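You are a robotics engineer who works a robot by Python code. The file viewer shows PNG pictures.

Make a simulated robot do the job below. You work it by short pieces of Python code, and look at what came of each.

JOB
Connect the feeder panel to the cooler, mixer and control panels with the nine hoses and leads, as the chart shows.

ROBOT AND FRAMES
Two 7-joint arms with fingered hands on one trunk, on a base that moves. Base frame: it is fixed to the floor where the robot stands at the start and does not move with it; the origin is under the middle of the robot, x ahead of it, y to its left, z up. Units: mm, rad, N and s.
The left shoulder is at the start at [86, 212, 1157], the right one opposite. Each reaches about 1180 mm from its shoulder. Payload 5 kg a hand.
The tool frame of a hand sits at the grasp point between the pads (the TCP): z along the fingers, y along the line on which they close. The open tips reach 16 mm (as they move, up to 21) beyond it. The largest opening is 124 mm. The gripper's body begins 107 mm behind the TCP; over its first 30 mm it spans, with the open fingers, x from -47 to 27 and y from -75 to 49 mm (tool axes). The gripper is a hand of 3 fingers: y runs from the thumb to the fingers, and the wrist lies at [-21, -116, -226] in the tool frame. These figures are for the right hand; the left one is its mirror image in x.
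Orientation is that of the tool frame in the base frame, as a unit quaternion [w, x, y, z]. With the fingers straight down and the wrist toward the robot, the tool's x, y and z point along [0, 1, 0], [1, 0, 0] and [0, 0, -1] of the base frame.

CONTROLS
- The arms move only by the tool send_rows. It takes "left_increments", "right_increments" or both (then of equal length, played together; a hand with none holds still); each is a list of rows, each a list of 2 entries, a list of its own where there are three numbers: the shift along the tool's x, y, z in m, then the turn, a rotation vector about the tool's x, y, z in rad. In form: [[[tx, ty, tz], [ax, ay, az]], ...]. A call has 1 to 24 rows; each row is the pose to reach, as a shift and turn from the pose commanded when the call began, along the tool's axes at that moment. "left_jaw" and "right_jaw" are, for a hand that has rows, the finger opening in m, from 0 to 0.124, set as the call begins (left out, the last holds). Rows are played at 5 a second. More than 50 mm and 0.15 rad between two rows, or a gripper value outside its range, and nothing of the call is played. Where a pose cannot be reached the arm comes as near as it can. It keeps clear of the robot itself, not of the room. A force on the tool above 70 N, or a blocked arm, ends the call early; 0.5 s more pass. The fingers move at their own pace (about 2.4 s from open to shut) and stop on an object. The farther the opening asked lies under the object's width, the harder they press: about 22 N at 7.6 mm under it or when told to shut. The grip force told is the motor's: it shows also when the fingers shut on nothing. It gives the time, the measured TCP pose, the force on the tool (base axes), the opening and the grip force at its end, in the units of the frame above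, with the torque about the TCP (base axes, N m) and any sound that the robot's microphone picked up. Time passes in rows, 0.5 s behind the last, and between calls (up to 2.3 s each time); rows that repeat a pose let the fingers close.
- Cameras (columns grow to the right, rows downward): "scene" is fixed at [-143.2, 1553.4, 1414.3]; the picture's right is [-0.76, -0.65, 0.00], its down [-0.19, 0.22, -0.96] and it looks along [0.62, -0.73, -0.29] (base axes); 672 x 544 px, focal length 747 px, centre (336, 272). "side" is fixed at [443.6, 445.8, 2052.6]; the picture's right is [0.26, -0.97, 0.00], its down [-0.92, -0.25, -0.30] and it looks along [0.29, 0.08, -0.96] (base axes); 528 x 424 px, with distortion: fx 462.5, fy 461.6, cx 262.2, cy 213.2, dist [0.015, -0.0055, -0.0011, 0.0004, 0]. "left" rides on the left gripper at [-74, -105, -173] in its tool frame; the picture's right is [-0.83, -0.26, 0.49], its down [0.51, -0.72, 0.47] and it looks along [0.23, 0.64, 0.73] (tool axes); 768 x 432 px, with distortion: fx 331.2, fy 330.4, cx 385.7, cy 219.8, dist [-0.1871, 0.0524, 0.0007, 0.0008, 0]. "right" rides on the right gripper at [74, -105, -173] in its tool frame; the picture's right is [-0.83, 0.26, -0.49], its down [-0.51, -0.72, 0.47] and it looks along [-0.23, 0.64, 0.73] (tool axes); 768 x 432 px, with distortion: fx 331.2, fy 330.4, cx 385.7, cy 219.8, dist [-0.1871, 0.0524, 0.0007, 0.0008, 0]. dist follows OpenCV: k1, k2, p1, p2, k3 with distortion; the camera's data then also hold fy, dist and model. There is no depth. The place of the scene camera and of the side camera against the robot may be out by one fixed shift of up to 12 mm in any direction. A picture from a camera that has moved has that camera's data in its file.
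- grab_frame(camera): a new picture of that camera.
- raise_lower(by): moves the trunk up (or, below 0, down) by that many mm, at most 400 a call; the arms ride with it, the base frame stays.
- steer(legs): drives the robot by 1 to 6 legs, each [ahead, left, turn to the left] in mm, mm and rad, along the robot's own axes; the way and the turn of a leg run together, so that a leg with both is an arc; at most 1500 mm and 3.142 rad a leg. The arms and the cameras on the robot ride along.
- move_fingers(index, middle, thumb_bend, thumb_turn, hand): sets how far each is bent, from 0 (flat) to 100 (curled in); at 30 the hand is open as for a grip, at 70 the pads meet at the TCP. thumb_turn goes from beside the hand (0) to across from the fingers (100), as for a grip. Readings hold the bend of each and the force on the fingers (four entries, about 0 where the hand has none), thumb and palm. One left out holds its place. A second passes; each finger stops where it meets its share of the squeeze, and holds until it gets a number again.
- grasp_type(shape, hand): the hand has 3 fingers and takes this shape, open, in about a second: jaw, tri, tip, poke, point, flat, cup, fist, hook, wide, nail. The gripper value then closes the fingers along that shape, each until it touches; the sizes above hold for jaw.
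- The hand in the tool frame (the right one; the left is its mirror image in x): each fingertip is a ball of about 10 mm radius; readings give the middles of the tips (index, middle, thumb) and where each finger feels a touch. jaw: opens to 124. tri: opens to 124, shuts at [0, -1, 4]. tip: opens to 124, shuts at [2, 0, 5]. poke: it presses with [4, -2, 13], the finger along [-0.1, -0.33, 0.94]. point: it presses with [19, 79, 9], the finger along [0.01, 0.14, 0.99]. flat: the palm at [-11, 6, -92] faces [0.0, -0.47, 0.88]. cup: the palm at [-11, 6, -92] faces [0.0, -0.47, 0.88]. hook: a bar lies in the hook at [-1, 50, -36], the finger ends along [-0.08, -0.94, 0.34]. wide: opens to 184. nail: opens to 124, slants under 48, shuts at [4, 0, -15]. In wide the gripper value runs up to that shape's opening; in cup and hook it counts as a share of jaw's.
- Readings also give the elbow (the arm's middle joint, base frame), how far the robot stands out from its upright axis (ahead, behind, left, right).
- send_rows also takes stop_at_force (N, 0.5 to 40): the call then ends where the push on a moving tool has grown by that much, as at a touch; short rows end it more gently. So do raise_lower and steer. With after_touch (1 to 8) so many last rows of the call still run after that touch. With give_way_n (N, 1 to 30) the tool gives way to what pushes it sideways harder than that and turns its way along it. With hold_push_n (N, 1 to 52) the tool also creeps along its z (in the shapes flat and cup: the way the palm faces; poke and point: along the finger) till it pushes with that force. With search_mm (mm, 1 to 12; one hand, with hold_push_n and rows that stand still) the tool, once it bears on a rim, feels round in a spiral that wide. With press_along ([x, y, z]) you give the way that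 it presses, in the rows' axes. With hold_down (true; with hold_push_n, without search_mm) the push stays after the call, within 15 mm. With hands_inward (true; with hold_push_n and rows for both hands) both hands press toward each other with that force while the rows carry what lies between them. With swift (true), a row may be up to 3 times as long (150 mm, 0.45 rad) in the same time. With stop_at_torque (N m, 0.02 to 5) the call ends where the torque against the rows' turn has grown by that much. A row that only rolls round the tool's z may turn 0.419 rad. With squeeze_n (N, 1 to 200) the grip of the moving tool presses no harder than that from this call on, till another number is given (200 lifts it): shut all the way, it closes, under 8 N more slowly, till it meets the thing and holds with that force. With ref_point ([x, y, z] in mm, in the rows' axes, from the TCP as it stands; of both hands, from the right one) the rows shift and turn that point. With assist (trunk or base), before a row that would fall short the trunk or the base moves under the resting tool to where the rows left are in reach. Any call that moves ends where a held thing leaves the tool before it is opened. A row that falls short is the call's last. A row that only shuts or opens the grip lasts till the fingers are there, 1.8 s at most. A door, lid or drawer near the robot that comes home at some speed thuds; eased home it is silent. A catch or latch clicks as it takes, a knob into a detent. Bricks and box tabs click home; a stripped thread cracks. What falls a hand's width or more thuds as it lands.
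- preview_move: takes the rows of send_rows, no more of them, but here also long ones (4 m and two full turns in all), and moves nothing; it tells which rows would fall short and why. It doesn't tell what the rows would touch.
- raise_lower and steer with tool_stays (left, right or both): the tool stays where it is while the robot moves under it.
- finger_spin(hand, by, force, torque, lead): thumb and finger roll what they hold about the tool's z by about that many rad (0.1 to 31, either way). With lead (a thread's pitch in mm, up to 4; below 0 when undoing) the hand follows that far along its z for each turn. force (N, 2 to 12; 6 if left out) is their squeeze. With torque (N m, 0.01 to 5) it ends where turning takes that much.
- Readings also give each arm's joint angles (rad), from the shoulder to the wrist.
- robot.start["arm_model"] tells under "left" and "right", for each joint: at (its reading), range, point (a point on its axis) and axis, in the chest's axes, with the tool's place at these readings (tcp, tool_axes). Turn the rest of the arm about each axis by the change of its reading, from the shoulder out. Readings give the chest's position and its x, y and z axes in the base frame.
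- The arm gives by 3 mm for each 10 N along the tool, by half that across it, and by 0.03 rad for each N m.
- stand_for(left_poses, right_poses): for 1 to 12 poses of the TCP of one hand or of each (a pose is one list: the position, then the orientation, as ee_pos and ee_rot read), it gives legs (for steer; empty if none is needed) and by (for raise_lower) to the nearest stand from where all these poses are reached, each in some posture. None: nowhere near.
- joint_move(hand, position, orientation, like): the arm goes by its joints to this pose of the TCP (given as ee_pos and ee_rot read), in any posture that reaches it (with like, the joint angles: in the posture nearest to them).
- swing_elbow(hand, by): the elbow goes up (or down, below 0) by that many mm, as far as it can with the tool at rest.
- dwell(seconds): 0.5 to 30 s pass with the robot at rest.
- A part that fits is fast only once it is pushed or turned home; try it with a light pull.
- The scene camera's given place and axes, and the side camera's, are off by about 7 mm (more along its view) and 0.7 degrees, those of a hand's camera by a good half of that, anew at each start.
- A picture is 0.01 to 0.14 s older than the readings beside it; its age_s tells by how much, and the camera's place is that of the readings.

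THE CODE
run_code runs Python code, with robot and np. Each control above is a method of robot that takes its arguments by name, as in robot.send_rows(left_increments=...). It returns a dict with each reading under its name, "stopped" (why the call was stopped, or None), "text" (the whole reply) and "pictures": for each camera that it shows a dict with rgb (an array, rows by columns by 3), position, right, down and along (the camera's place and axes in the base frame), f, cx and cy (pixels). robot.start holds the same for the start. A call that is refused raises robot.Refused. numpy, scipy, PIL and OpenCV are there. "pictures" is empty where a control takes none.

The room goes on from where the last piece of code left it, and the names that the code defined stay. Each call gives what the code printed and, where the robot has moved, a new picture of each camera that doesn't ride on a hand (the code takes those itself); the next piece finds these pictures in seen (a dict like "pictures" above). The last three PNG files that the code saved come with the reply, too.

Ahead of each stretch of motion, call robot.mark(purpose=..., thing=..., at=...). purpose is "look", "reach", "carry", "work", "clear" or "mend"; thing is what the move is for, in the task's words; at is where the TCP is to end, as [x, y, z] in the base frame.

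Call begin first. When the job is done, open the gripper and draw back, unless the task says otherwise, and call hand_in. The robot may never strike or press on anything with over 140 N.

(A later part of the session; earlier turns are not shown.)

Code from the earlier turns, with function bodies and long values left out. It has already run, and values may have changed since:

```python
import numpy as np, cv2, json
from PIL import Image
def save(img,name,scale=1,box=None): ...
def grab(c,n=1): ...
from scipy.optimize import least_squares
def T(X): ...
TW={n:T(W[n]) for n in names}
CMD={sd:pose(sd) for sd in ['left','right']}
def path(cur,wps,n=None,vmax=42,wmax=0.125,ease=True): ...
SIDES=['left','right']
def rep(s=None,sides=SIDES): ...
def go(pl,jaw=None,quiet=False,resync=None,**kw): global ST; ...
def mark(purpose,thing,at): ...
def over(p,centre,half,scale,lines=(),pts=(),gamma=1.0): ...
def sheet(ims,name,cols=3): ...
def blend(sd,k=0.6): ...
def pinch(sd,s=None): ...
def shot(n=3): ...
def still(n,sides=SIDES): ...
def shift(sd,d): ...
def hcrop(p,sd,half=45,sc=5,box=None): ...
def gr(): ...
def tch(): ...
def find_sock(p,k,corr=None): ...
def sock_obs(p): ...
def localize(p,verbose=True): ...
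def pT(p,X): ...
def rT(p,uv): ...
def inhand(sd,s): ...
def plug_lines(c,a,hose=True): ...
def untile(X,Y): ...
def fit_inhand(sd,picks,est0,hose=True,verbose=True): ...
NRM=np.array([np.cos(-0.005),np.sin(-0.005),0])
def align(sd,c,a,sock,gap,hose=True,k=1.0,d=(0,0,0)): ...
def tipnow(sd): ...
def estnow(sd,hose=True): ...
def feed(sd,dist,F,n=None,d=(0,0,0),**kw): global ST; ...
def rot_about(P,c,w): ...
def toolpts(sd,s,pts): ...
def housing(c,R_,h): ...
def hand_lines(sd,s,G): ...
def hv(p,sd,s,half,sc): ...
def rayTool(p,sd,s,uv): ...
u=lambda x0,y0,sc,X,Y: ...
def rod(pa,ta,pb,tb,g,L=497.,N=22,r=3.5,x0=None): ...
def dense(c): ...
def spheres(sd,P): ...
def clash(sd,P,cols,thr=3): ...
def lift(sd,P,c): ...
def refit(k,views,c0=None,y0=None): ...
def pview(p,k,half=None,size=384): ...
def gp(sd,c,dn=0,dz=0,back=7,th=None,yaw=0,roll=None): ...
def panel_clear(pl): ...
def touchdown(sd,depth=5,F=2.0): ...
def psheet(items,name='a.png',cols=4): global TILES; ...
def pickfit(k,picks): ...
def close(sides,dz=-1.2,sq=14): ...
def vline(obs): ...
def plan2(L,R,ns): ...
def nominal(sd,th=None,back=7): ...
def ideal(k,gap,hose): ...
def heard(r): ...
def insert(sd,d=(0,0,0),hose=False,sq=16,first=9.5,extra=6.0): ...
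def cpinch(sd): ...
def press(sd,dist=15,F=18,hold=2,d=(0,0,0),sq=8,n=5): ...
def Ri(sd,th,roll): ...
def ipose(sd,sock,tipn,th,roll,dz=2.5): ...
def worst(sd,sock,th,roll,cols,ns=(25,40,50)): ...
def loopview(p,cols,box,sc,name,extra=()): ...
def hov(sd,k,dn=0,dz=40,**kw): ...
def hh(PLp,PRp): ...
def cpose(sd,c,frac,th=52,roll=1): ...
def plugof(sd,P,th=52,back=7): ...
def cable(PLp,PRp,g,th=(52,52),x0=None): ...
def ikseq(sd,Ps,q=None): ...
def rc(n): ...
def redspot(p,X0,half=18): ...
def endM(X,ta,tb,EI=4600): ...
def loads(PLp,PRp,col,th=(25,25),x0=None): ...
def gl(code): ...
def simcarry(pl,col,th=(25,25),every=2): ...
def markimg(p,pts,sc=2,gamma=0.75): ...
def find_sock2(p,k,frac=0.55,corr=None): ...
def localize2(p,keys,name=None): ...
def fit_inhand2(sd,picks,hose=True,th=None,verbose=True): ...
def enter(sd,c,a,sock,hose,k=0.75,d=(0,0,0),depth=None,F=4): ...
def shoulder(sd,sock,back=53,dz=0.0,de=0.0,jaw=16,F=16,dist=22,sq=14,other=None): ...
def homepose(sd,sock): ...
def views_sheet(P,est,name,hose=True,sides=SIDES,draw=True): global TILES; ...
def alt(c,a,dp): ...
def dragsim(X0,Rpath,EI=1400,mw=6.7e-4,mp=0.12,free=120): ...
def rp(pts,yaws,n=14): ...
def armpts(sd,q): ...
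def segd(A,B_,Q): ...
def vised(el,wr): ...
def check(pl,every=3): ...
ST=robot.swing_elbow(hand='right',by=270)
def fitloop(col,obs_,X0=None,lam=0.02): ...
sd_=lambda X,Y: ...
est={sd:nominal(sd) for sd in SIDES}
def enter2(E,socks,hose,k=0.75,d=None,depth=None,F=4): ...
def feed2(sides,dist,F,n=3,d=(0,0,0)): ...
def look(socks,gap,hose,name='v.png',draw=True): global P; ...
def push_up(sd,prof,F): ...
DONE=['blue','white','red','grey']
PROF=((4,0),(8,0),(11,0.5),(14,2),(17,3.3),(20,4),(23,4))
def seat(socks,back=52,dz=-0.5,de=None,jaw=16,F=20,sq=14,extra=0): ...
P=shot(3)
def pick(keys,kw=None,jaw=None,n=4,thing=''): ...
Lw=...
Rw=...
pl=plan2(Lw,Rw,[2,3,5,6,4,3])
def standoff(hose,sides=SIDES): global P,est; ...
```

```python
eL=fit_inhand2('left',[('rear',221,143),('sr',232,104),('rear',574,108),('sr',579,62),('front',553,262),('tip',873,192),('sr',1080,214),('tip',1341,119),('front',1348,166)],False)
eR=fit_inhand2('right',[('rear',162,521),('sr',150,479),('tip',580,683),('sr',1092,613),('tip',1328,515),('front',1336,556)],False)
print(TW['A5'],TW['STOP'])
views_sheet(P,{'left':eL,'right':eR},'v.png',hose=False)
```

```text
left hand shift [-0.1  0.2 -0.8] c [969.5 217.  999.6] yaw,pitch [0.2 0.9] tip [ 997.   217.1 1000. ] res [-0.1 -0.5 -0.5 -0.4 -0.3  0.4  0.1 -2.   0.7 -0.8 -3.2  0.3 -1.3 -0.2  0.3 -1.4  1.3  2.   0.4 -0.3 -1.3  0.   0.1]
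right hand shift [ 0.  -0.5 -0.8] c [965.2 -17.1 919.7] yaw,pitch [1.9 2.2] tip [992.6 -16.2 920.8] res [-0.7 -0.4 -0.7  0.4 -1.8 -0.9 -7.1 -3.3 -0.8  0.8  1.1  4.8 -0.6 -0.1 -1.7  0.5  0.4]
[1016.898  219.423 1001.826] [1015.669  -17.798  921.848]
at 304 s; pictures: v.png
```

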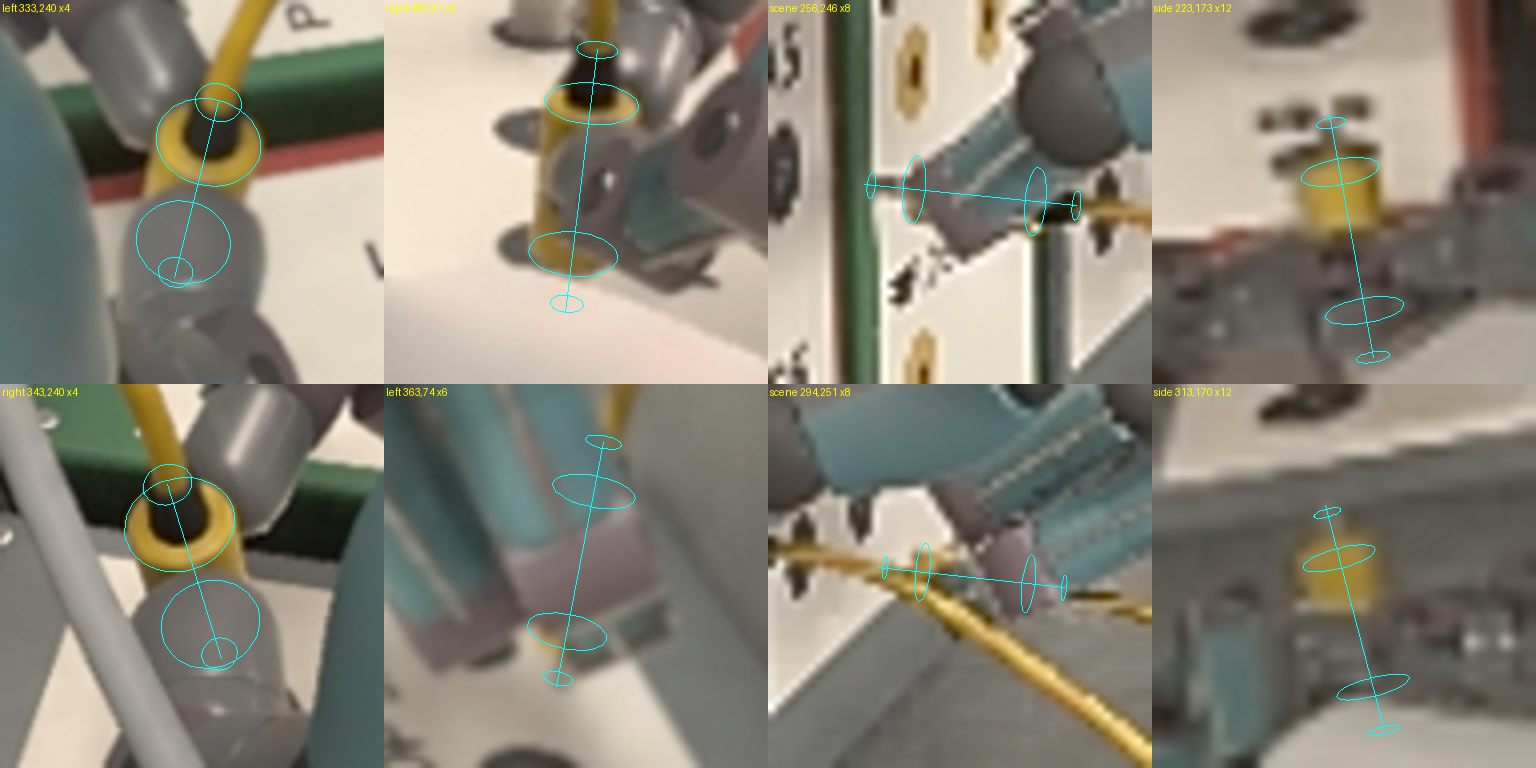

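```python
views_sheet(P,est,'v0.png',hose=False,draw=False)
eR=fit_inhand2('right',[('rear',162,521),('sr',150,479),('tip',580,683),('tip',1328,515)],False)
socks={'left':'A5','right':'STOP'}
mark('work','yellow lead plugs into FEEDER A5 and CONTROL STOP',CMD['left'][0]+NRM*30)
ok=enter2({'left':eL,'right':eR},socks,False)
if ok: feed2(SIDES,6,8,d=(0,0,0.7))
look(socks,-8.5 if ok else 0,False)
```

```text
right hand shift [ 0.  -0.5 -0.8] c [966.1 -17.1 919.3] yaw,pitch [0.2 0.5] tip [993.6 -17.  919.5] res [-0.2 -0.2  0.6  0.3 -0.4 -0.3 -0.2 -0.  -0.3  0.1 -1.9  0.   0. ]
t 305.5 stopped: None
  > left joints allow a turn about the tool's z of: [3.491, -1.571]
  > right joints allow a turn about the tool's z of: [2.269, -3.665]
  > stops so far: 2
left p [ 998.2  218.  1000.9] err [-1.6 -2.7  0.5] [-0.001 -0.006  0.   ] F [-3.5 -0.4 -0.9] M [ 0.03 -0.03 -0.01] gap 7.9 grip 9.7
    tips [[-5.9, 14.8, -13.6], [12.7, -2.9, -72.3], [-4.1, -16.3, -16.7]] ff [6.8, 0.0, 0.1, 0.0, 6.7, 0.0] elbow [ 544.  650. 1273.] q [ 1.45  0.48 -1.67  1.36  1.01 -0.3  -0.69]
right p [998.6 -16.8 921.6] err [-2.1 -0.1  0.7] [-0.005  0.     0.005] F [-2.5 -0.3 -0.6] M [-0.01 -0.03 -0.04] gap 6.9 grip 11.3
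    tips [[5.8, 13.1, -14.2], [-11.5, -2.1, -71.0], [3.2, -17.0, -15.5]] ff [7.9, 0.1, 0.0, 0.0, 7.9, 0.0] elbow [ 476. -281. 1280.] q [ 1.44  0.79 -1.84  1.24 -0.26  0.25  0.55]
left planned 24.4 went 22.4 touch [[-6.4, 6.3, -13.8], None, [-5.6, -8.3, -12.5]]
right planned 26.6 went 24.2 touch [[4.6, 6.3, -11.3], None, [4.1, -8.6, -8.6]]
at 306 s; pictures: scene, side, v0.png, v.png
```

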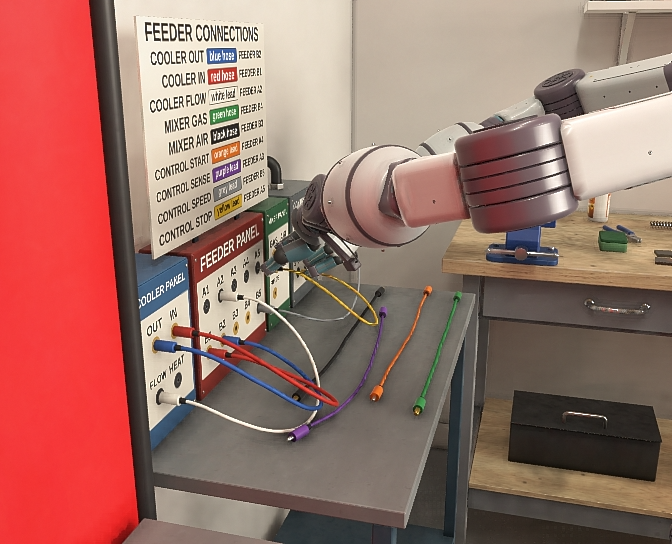

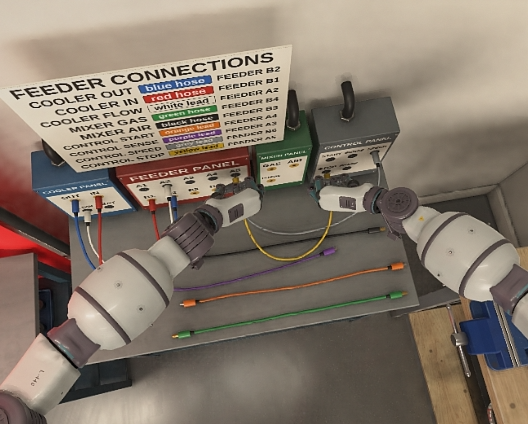

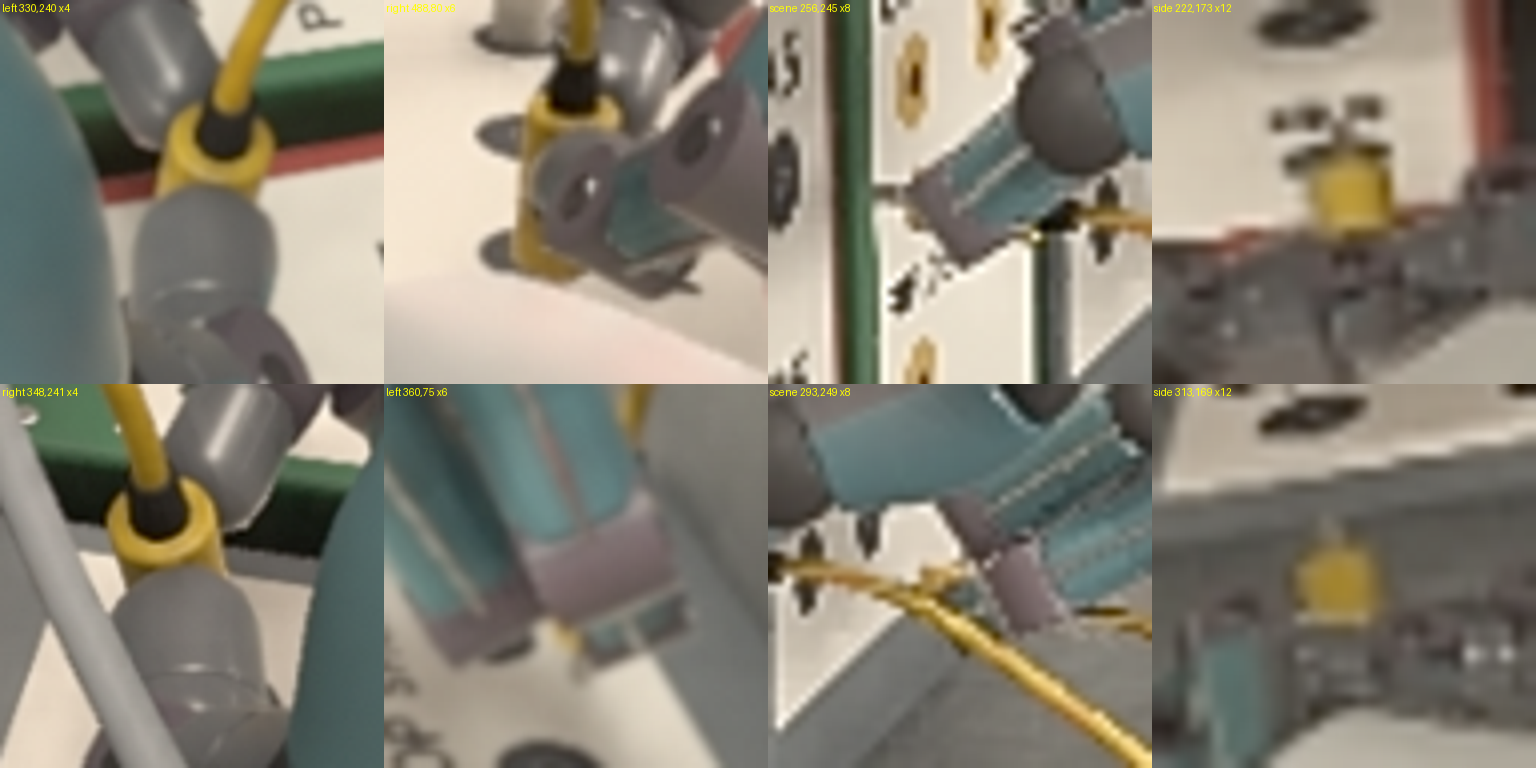

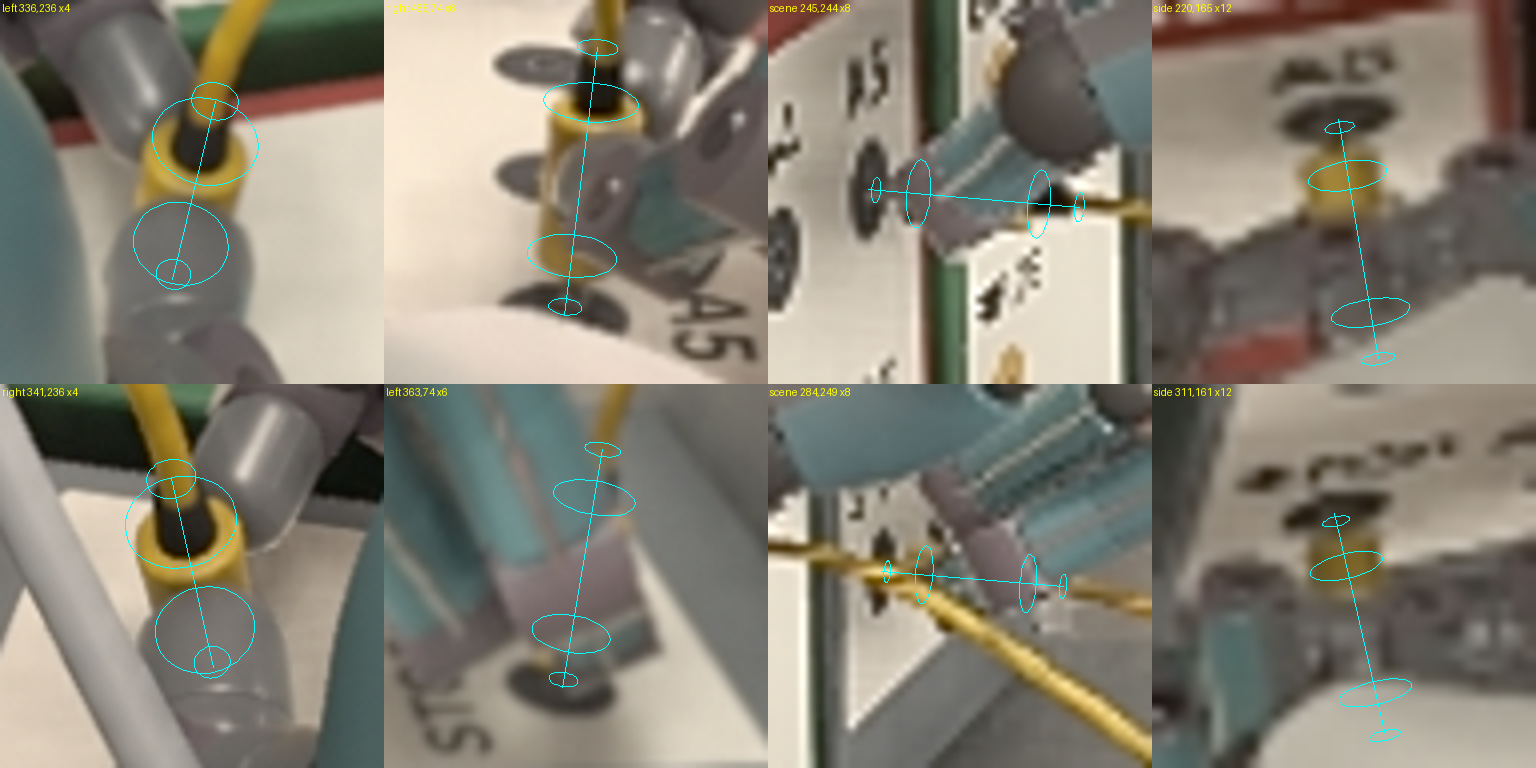

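```python
import inspect
mark('work','yellow lead plugs into A5 and STOP',CMD['left'][0]+NRM*6)
r=feed2(SIDES,6,8,d=(0,0,0.7))
look(socks,-8.5,False)
```

```text
t 306.9 stopped: None
  > left joints allow a turn about the tool's z of: [3.491, -1.571]
  > right joints allow a turn about the tool's z of: [2.269, -3.665]
  > stops so far: 2
left p [1002.7  218.3 1000.6] err [-3.  -2.3 -0.5] [-0.001 -0.006  0.   ] F [-1.5 -0.9 -1.9] M [-0.01  0.   -0.04] gap 6.7 grip 13.6
    tips [[-6.0, 11.4, -14.2], [12.7, -2.9, -72.3], [-3.7, -14.9, -17.3]] ff [11.0, 0.0, 0.1, 0.0, 9.9, 0.0] elbow [ 545.  645. 1278.] q [ 1.46  0.47 -1.69  1.34  1.04 -0.28 -0.7 ]
right p [1003.4  -15.5  922.9] err [-3.3  1.3  1.3] [-0.004  0.003  0.007] F [-7.9 -0.7 -1.2] M [-0.04 -0.02 -0.03] gap 7.6 grip 13.9
    tips [[5.8, 13.1, -14.2], [-11.5, -2.1, -71.0], [3.2, -17.0, -15.5]] ff [13.6, 0.0, 0.0, 0.1, 14.1, 0.1] elbow [ 477. -281. 1284.] q [ 1.45  0.79 -1.84  1.23 -0.26  0.26  0.55]
left moved [ 4.6  0.3 -0.3] touch [[-6.7, 6.3, -4.5], None, [-10.0, -8.9, -7.8]]
right moved [4.8 1.3 1.3] touch [[4.6, 6.4, -9.5], None, [4.7, -8.9, -8.0]]
[]
at 307 s; pictures: scene, side, v.png
```

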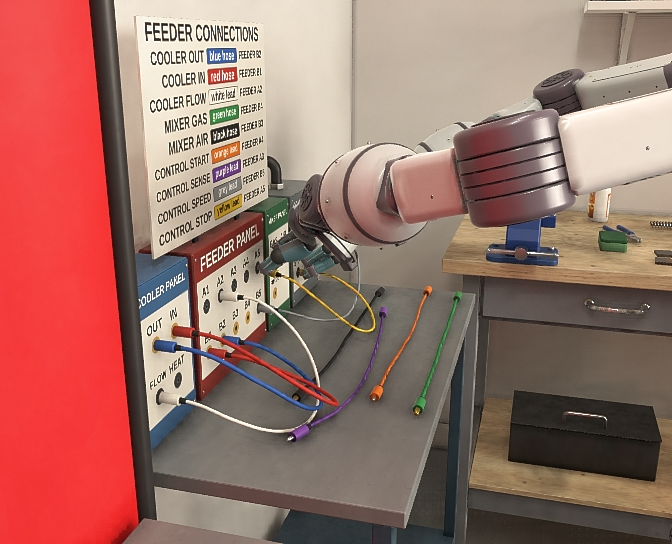

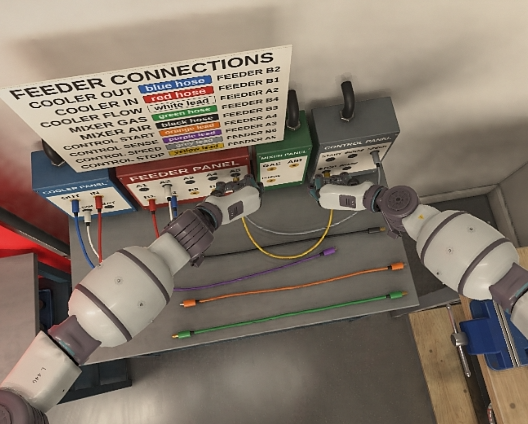

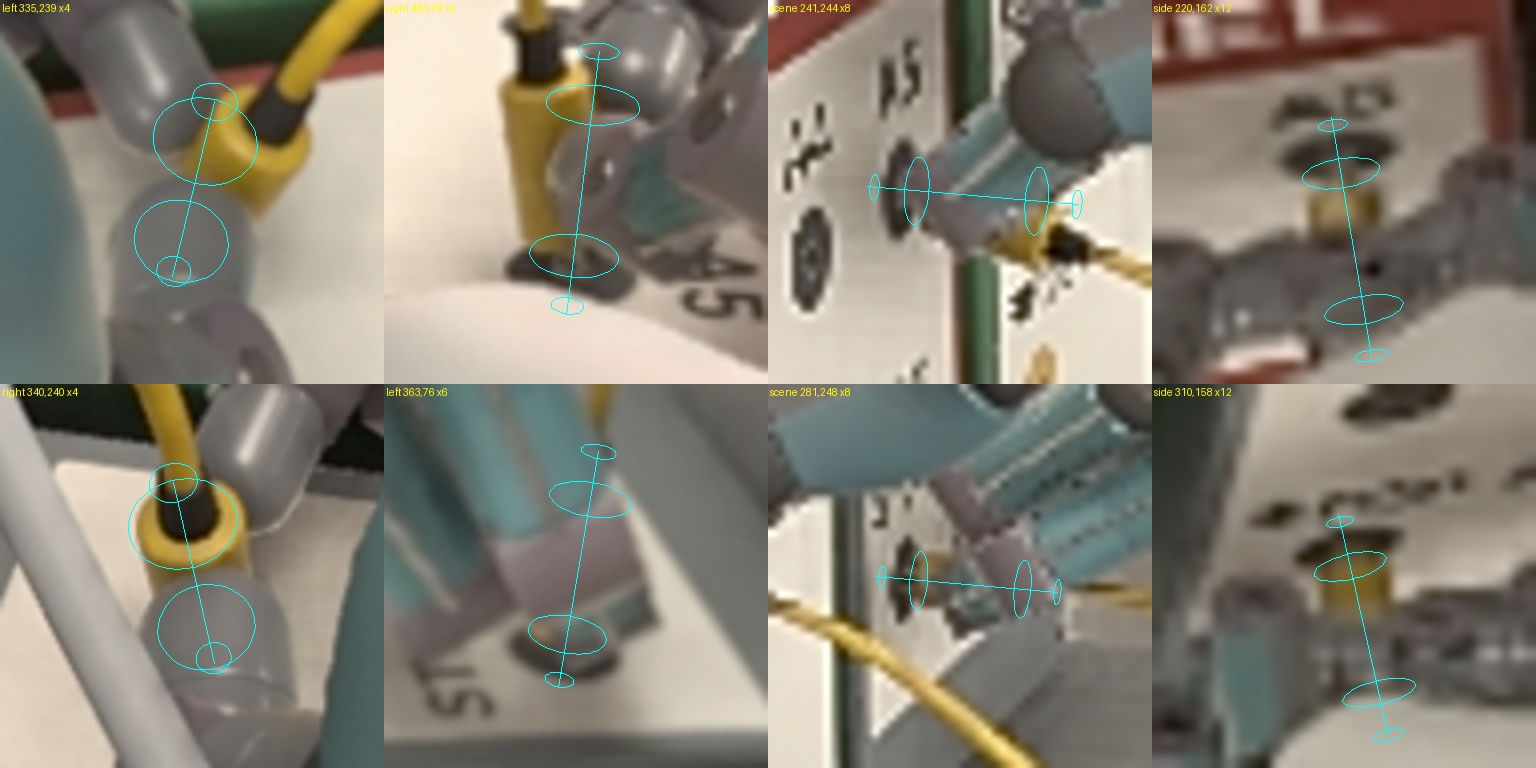

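```python
print(PROF)
look(socks,-3,False,'v.png',draw=False)
for sd in SIDES: print(sd,pinch(sd).round(1),TW[socks[sd]].round(1))
```

```text
((4, 0), (8, 0), (11, 0.5), (14, 2), (17, 3.3), (20, 4), (23, 4))
left [ 988.4  219.9 1006.6] [1016.9  219.4 1001.8]
right [989. -17. 929.] [1015.7  -17.8  921.8]
at 307 s; pictures: v.png
```

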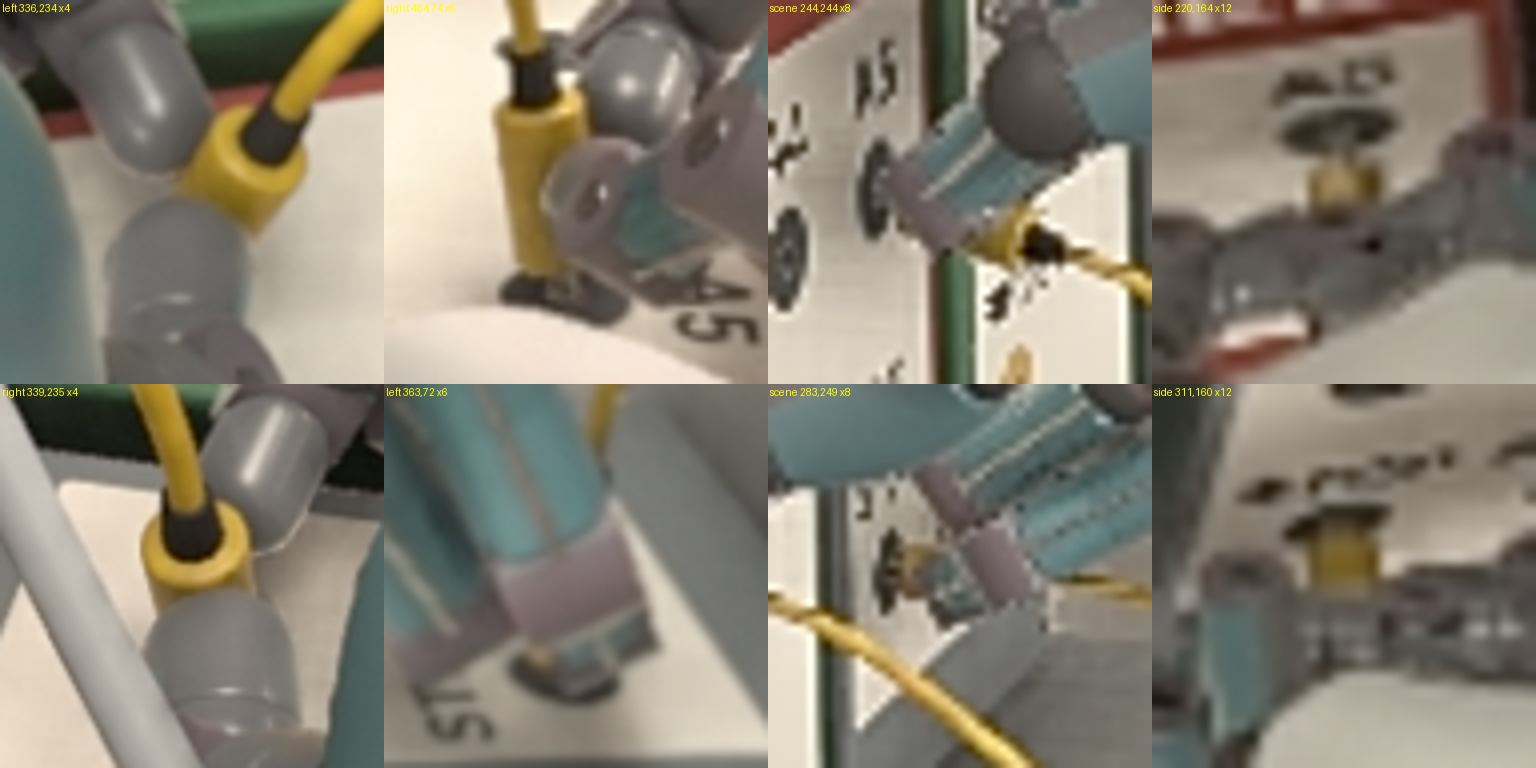

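```python
def fit_free(sd,picks,hose,sock):
    off={'tip':15+(16.3 if hose else 12.5),'front':15,'rear':-15,'sr':-25,'mid':0}
    obs=[(k,)+untile(X,Y) for k,X,Y in picks]; c0=TW[sock]-NRM*25
    ax=lambda x:(NRM+np.array([0,x[3],x[4]]))/np.linalg.norm(NRM+np.array([0,x[3],x[4]]))
    def res(x):
        r=[]
        for k,p_,uv in obs:
            s={'scene':0.35,'side':0.25}.get(p_['name'],0.9 if p_['name']==sd else 0.5)
            r+=list((pT(p_,c0+x[:3]+ax(x)*off[k])-uv)/s)
        return np.r_[r,x[:3]/30,x[3]/0.5,x[4]/0.5]
    s=least_squares(res,np.zeros(5),x_scale=[1,1,1,.03,.03]); c=c0+s.x[:3]; a=ax(s.x)
    print(sd,'c',c.round(1),'yaw,pitch',np.degrees(np.arcsin([a[1],a[2]])).round(1),'tip-sock',(c+a*off['tip']-TW[sock]).round(1),'res',s.fun.round(1))
    return c,a
eL=fit_free('left',[('rear',266,150),('sr',281,130),('rear',541,110),('sr',531,57),('front',541,265),('rear',1024,237),('front',1345,180)],False,'A5')
eR=fit_free('right',[('rear',194,540),('sr',190,512),('front',1343,545),('front',908,572)],False,'STOP')
views_sheet(P,{'left':eL,'right':eR},'v.png',hose=False)
for sd in SIDES: print(nominal(sd))
```

```text
left c [995.2 220.6 994.8] yaw,pitch [-5.4  6.4] tip-sock [ 5.5 -1.4 -3.9] res [-0.9  1.5  0.7 -2.6 -1.2 -0.9  1.6 -1.7 -0.3  0.  -1.3  1.2  0.4 -2.8  0.1  0.  -0.2 -0.2  0.2]
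right c [995.6 -18.5 922.8] yaw,pitch [ 0.6 -3. ] tip-sock [ 7.3 -0.4 -0.5] res [ 0.3  1.8 -0.2 -1.3 -0.3  0.6 -0.2 -0.1  0.2 -0.   0.   0.  -0.1]
(array([ 995.339,  219.84 , 1004.069]), array([ 1.   , -0.007, -0.006]))
(array([996.002, -16.987, 926.395]), array([ 1.   ,  0.001, -0.009]))
at 307 s; pictures: v.png
```

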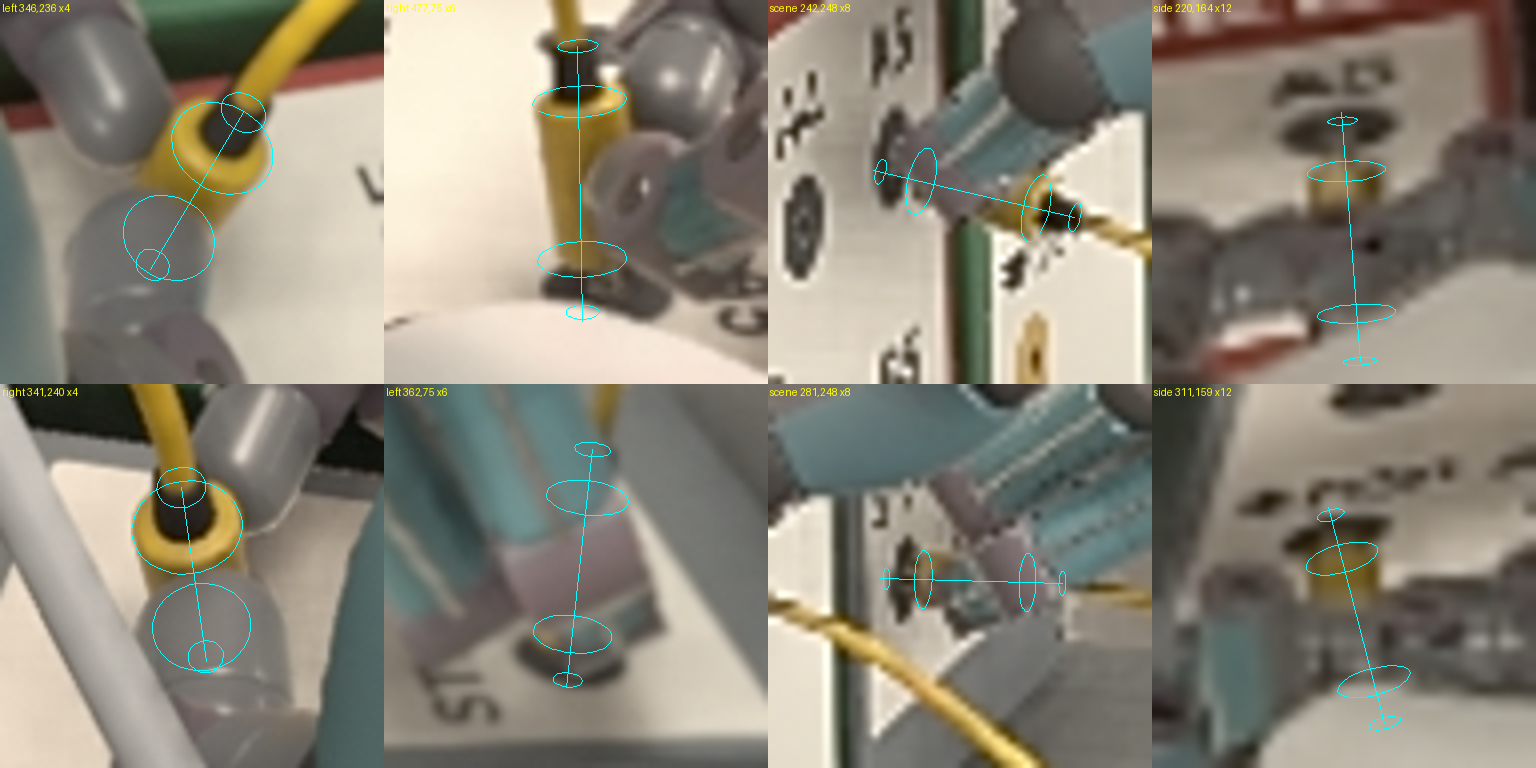

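```python
P=shot(6)
for c_ in P: localize(P[c_],False)
k=TW['A5']
ims=[over(P['right'],k-NRM*10,24,16,[],gamma=0.7),over(P['side'],k-NRM*6,12,32,[],gamma=0.7),over(P['scene'],k-NRM*15,24,16,[],gamma=0.7),over(P['left'],k-NRM*25,64,6,[],gamma=0.7)]
sheet(ims,'v.png',2)
```

```text
at 307 s; pictures: v.png
```

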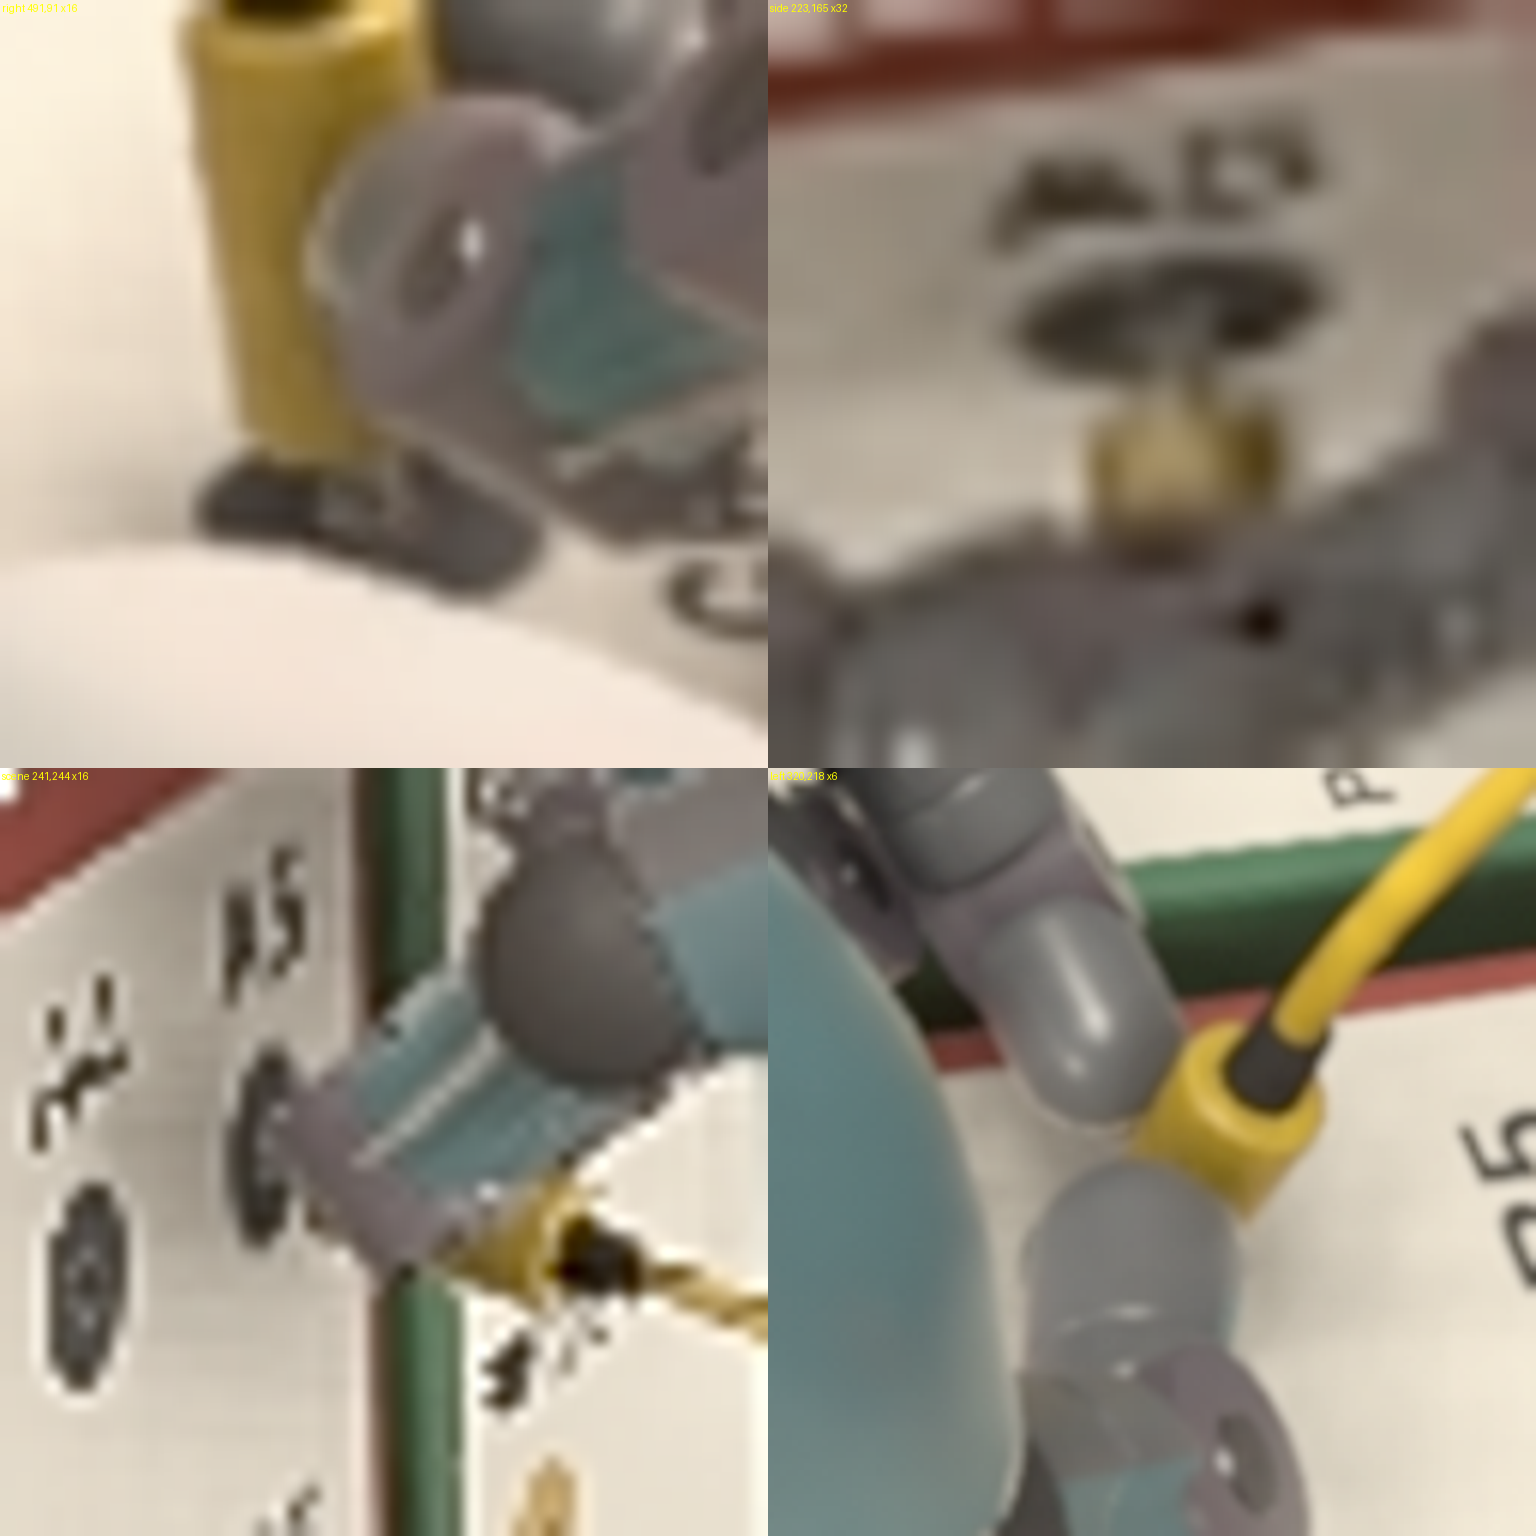

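```python
mark('work','yellow lead plugs pressed home',TW['A5']-NRM*22)
pl={}
for sd,bk,dz,de in (('left',54.5,-5.0,1.0),('right',52,-0.5,0.0)):
    pm=pinch(sd); d=TW[socks[sd]]-NRM*bk+[0,0,dz]-pm; d[1]=de
    blend(sd,0.5)
    print(sd,'shift',d.round(1))
    pl[sd]=[shift(sd,[-1.5,0,0]),shift(sd,d*[0.5,1,0.6]),shift(sd,d)]
go(pl,jaw=16,squeeze_n=14,quiet=True)
go(still(2,list(socks)),jaw=0,squeeze_n=14)
look(socks,-6,False,draw=False)
for sd in SIDES: print(sd,(pinch(sd)-TW[socks[sd]]).round(1))
```

```text
left shift [-26.    1.   -9.8]
right shift [-25.4   0.   -7.6]
t 311.2 stopped: None
  > left joints allow a turn about the tool's z of: [3.491, -1.571]
  > right joints allow a turn about the tool's z of: [2.269, -3.665]
  > stops so far: 2
left p [979.9 220.7 991.8] err [1.7 0.2 0.7] [ 0.    -0.003 -0.002] F [-0.4  0.4  0.9] M [-0.01  0.    0.02] gap 0.0 grip 14.2
    tips [[-5.9, 5.5, -13.8], [12.6, -3.9, -69.9], [-2.3, -9.2, -17.0]] ff [0.0, 0.0, 0.1, 0.0, 0.1, 0.0] elbow [ 532.  664. 1254.] q [ 1.4   0.51 -1.62  1.42  0.92 -0.33 -0.64]
right p [981.  -17.1 914.5] err [ 1.3 -1.  -0.1] [-0.     0.     0.005] F [1.1 0.7 1. ] M [ 0.05 -0.02 -0.03] gap 0.0 grip 14.0
    tips [[6.0, 7.7, -13.9], [-11.9, -3.3, -69.9], [2.7, -10.8, -16.5]] ff [0.0, 0.0, 0.0, 0.0, 0.0, 0.1] elbow [ 462. -295. 1280.] q [ 1.43  0.83 -1.84  1.3  -0.27  0.21  0.54]
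left [-51.3   2.9  -4. ]
right [-49.1  -0.8  -1.3]
at 311 s; pictures: scene, side, v.png
```

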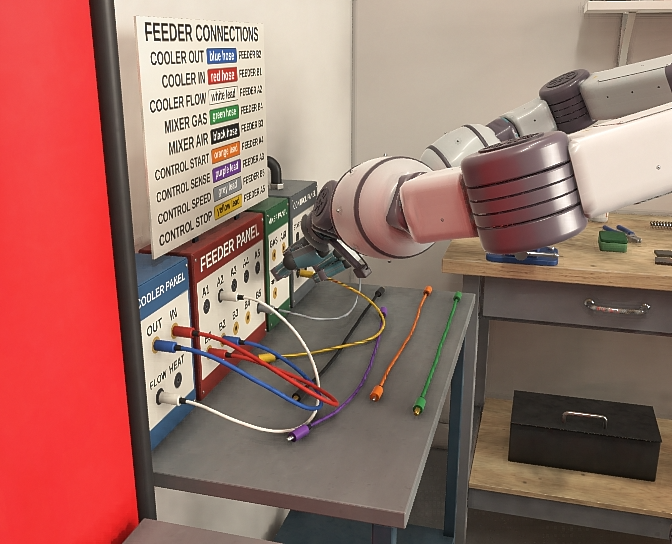

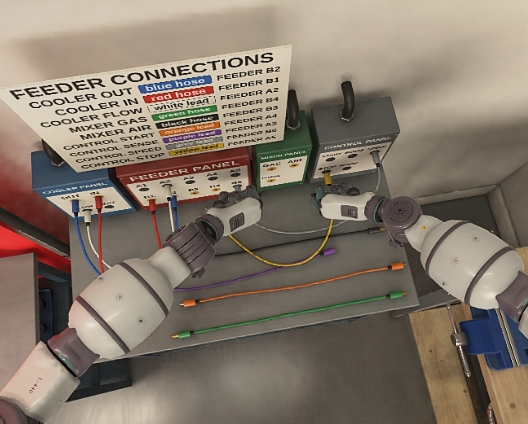

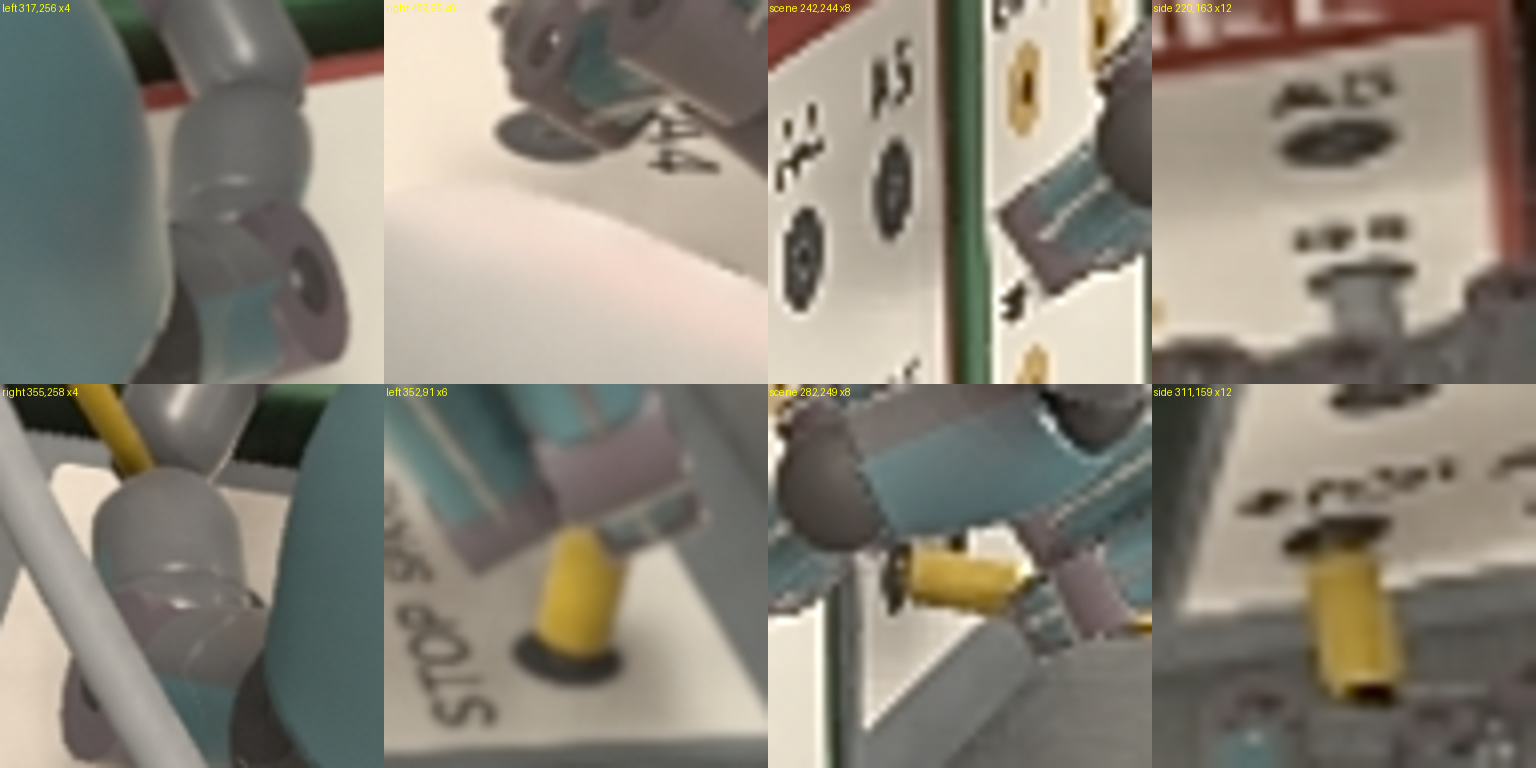

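```python
mark('work','yellow lead plug into STOP',TW['STOP']-NRM*16)
blend('right',0.3)
ok=push_up('right',PROF,20)
print(ok)
P=shot(3)
for c_ in P: localize(P[c_],False)
save(P['left']['rgb'],'l.png') if False else None
```

```text
t 313.0 stopped: stopped in row 7 (right hand): the force on the tool changed by as much as was asked; the commanded pose now lies on the row's line, as far along as the tool got
  > right joints allow a turn about the tool's z of: [2.269, -3.665]
  > heard: snap
  > stops so far: 2
  > stopped in row 7 (right hand): the force on the tool changed by as much as was asked; the commanded pose now lies on the row's line, as far along as the tool got
right p [988.  -15.9 918.6] err [-15.1   0.6   0. ] [-0.002 -0.001  0.002] F [-5.9  0.6 -0.2] M [-0.02  0.01 -0.09] gap 0.0 grip 13.9
    tips [[5.6, 6.6, -14.7], [-12.0, -3.3, -70.7], [2.7, -10.8, -16.5]] ff [0.0, 0.0, 0.0, 0.0, 0.8, 0.1] elbow [ 464. -291. 1282.] q [ 1.44  0.82 -1.84  1.28 -0.27  0.23  0.55]
right ['heard: snap'] [7.  1.2 4.1]
True
at 313 s; pictures: scene, side
```

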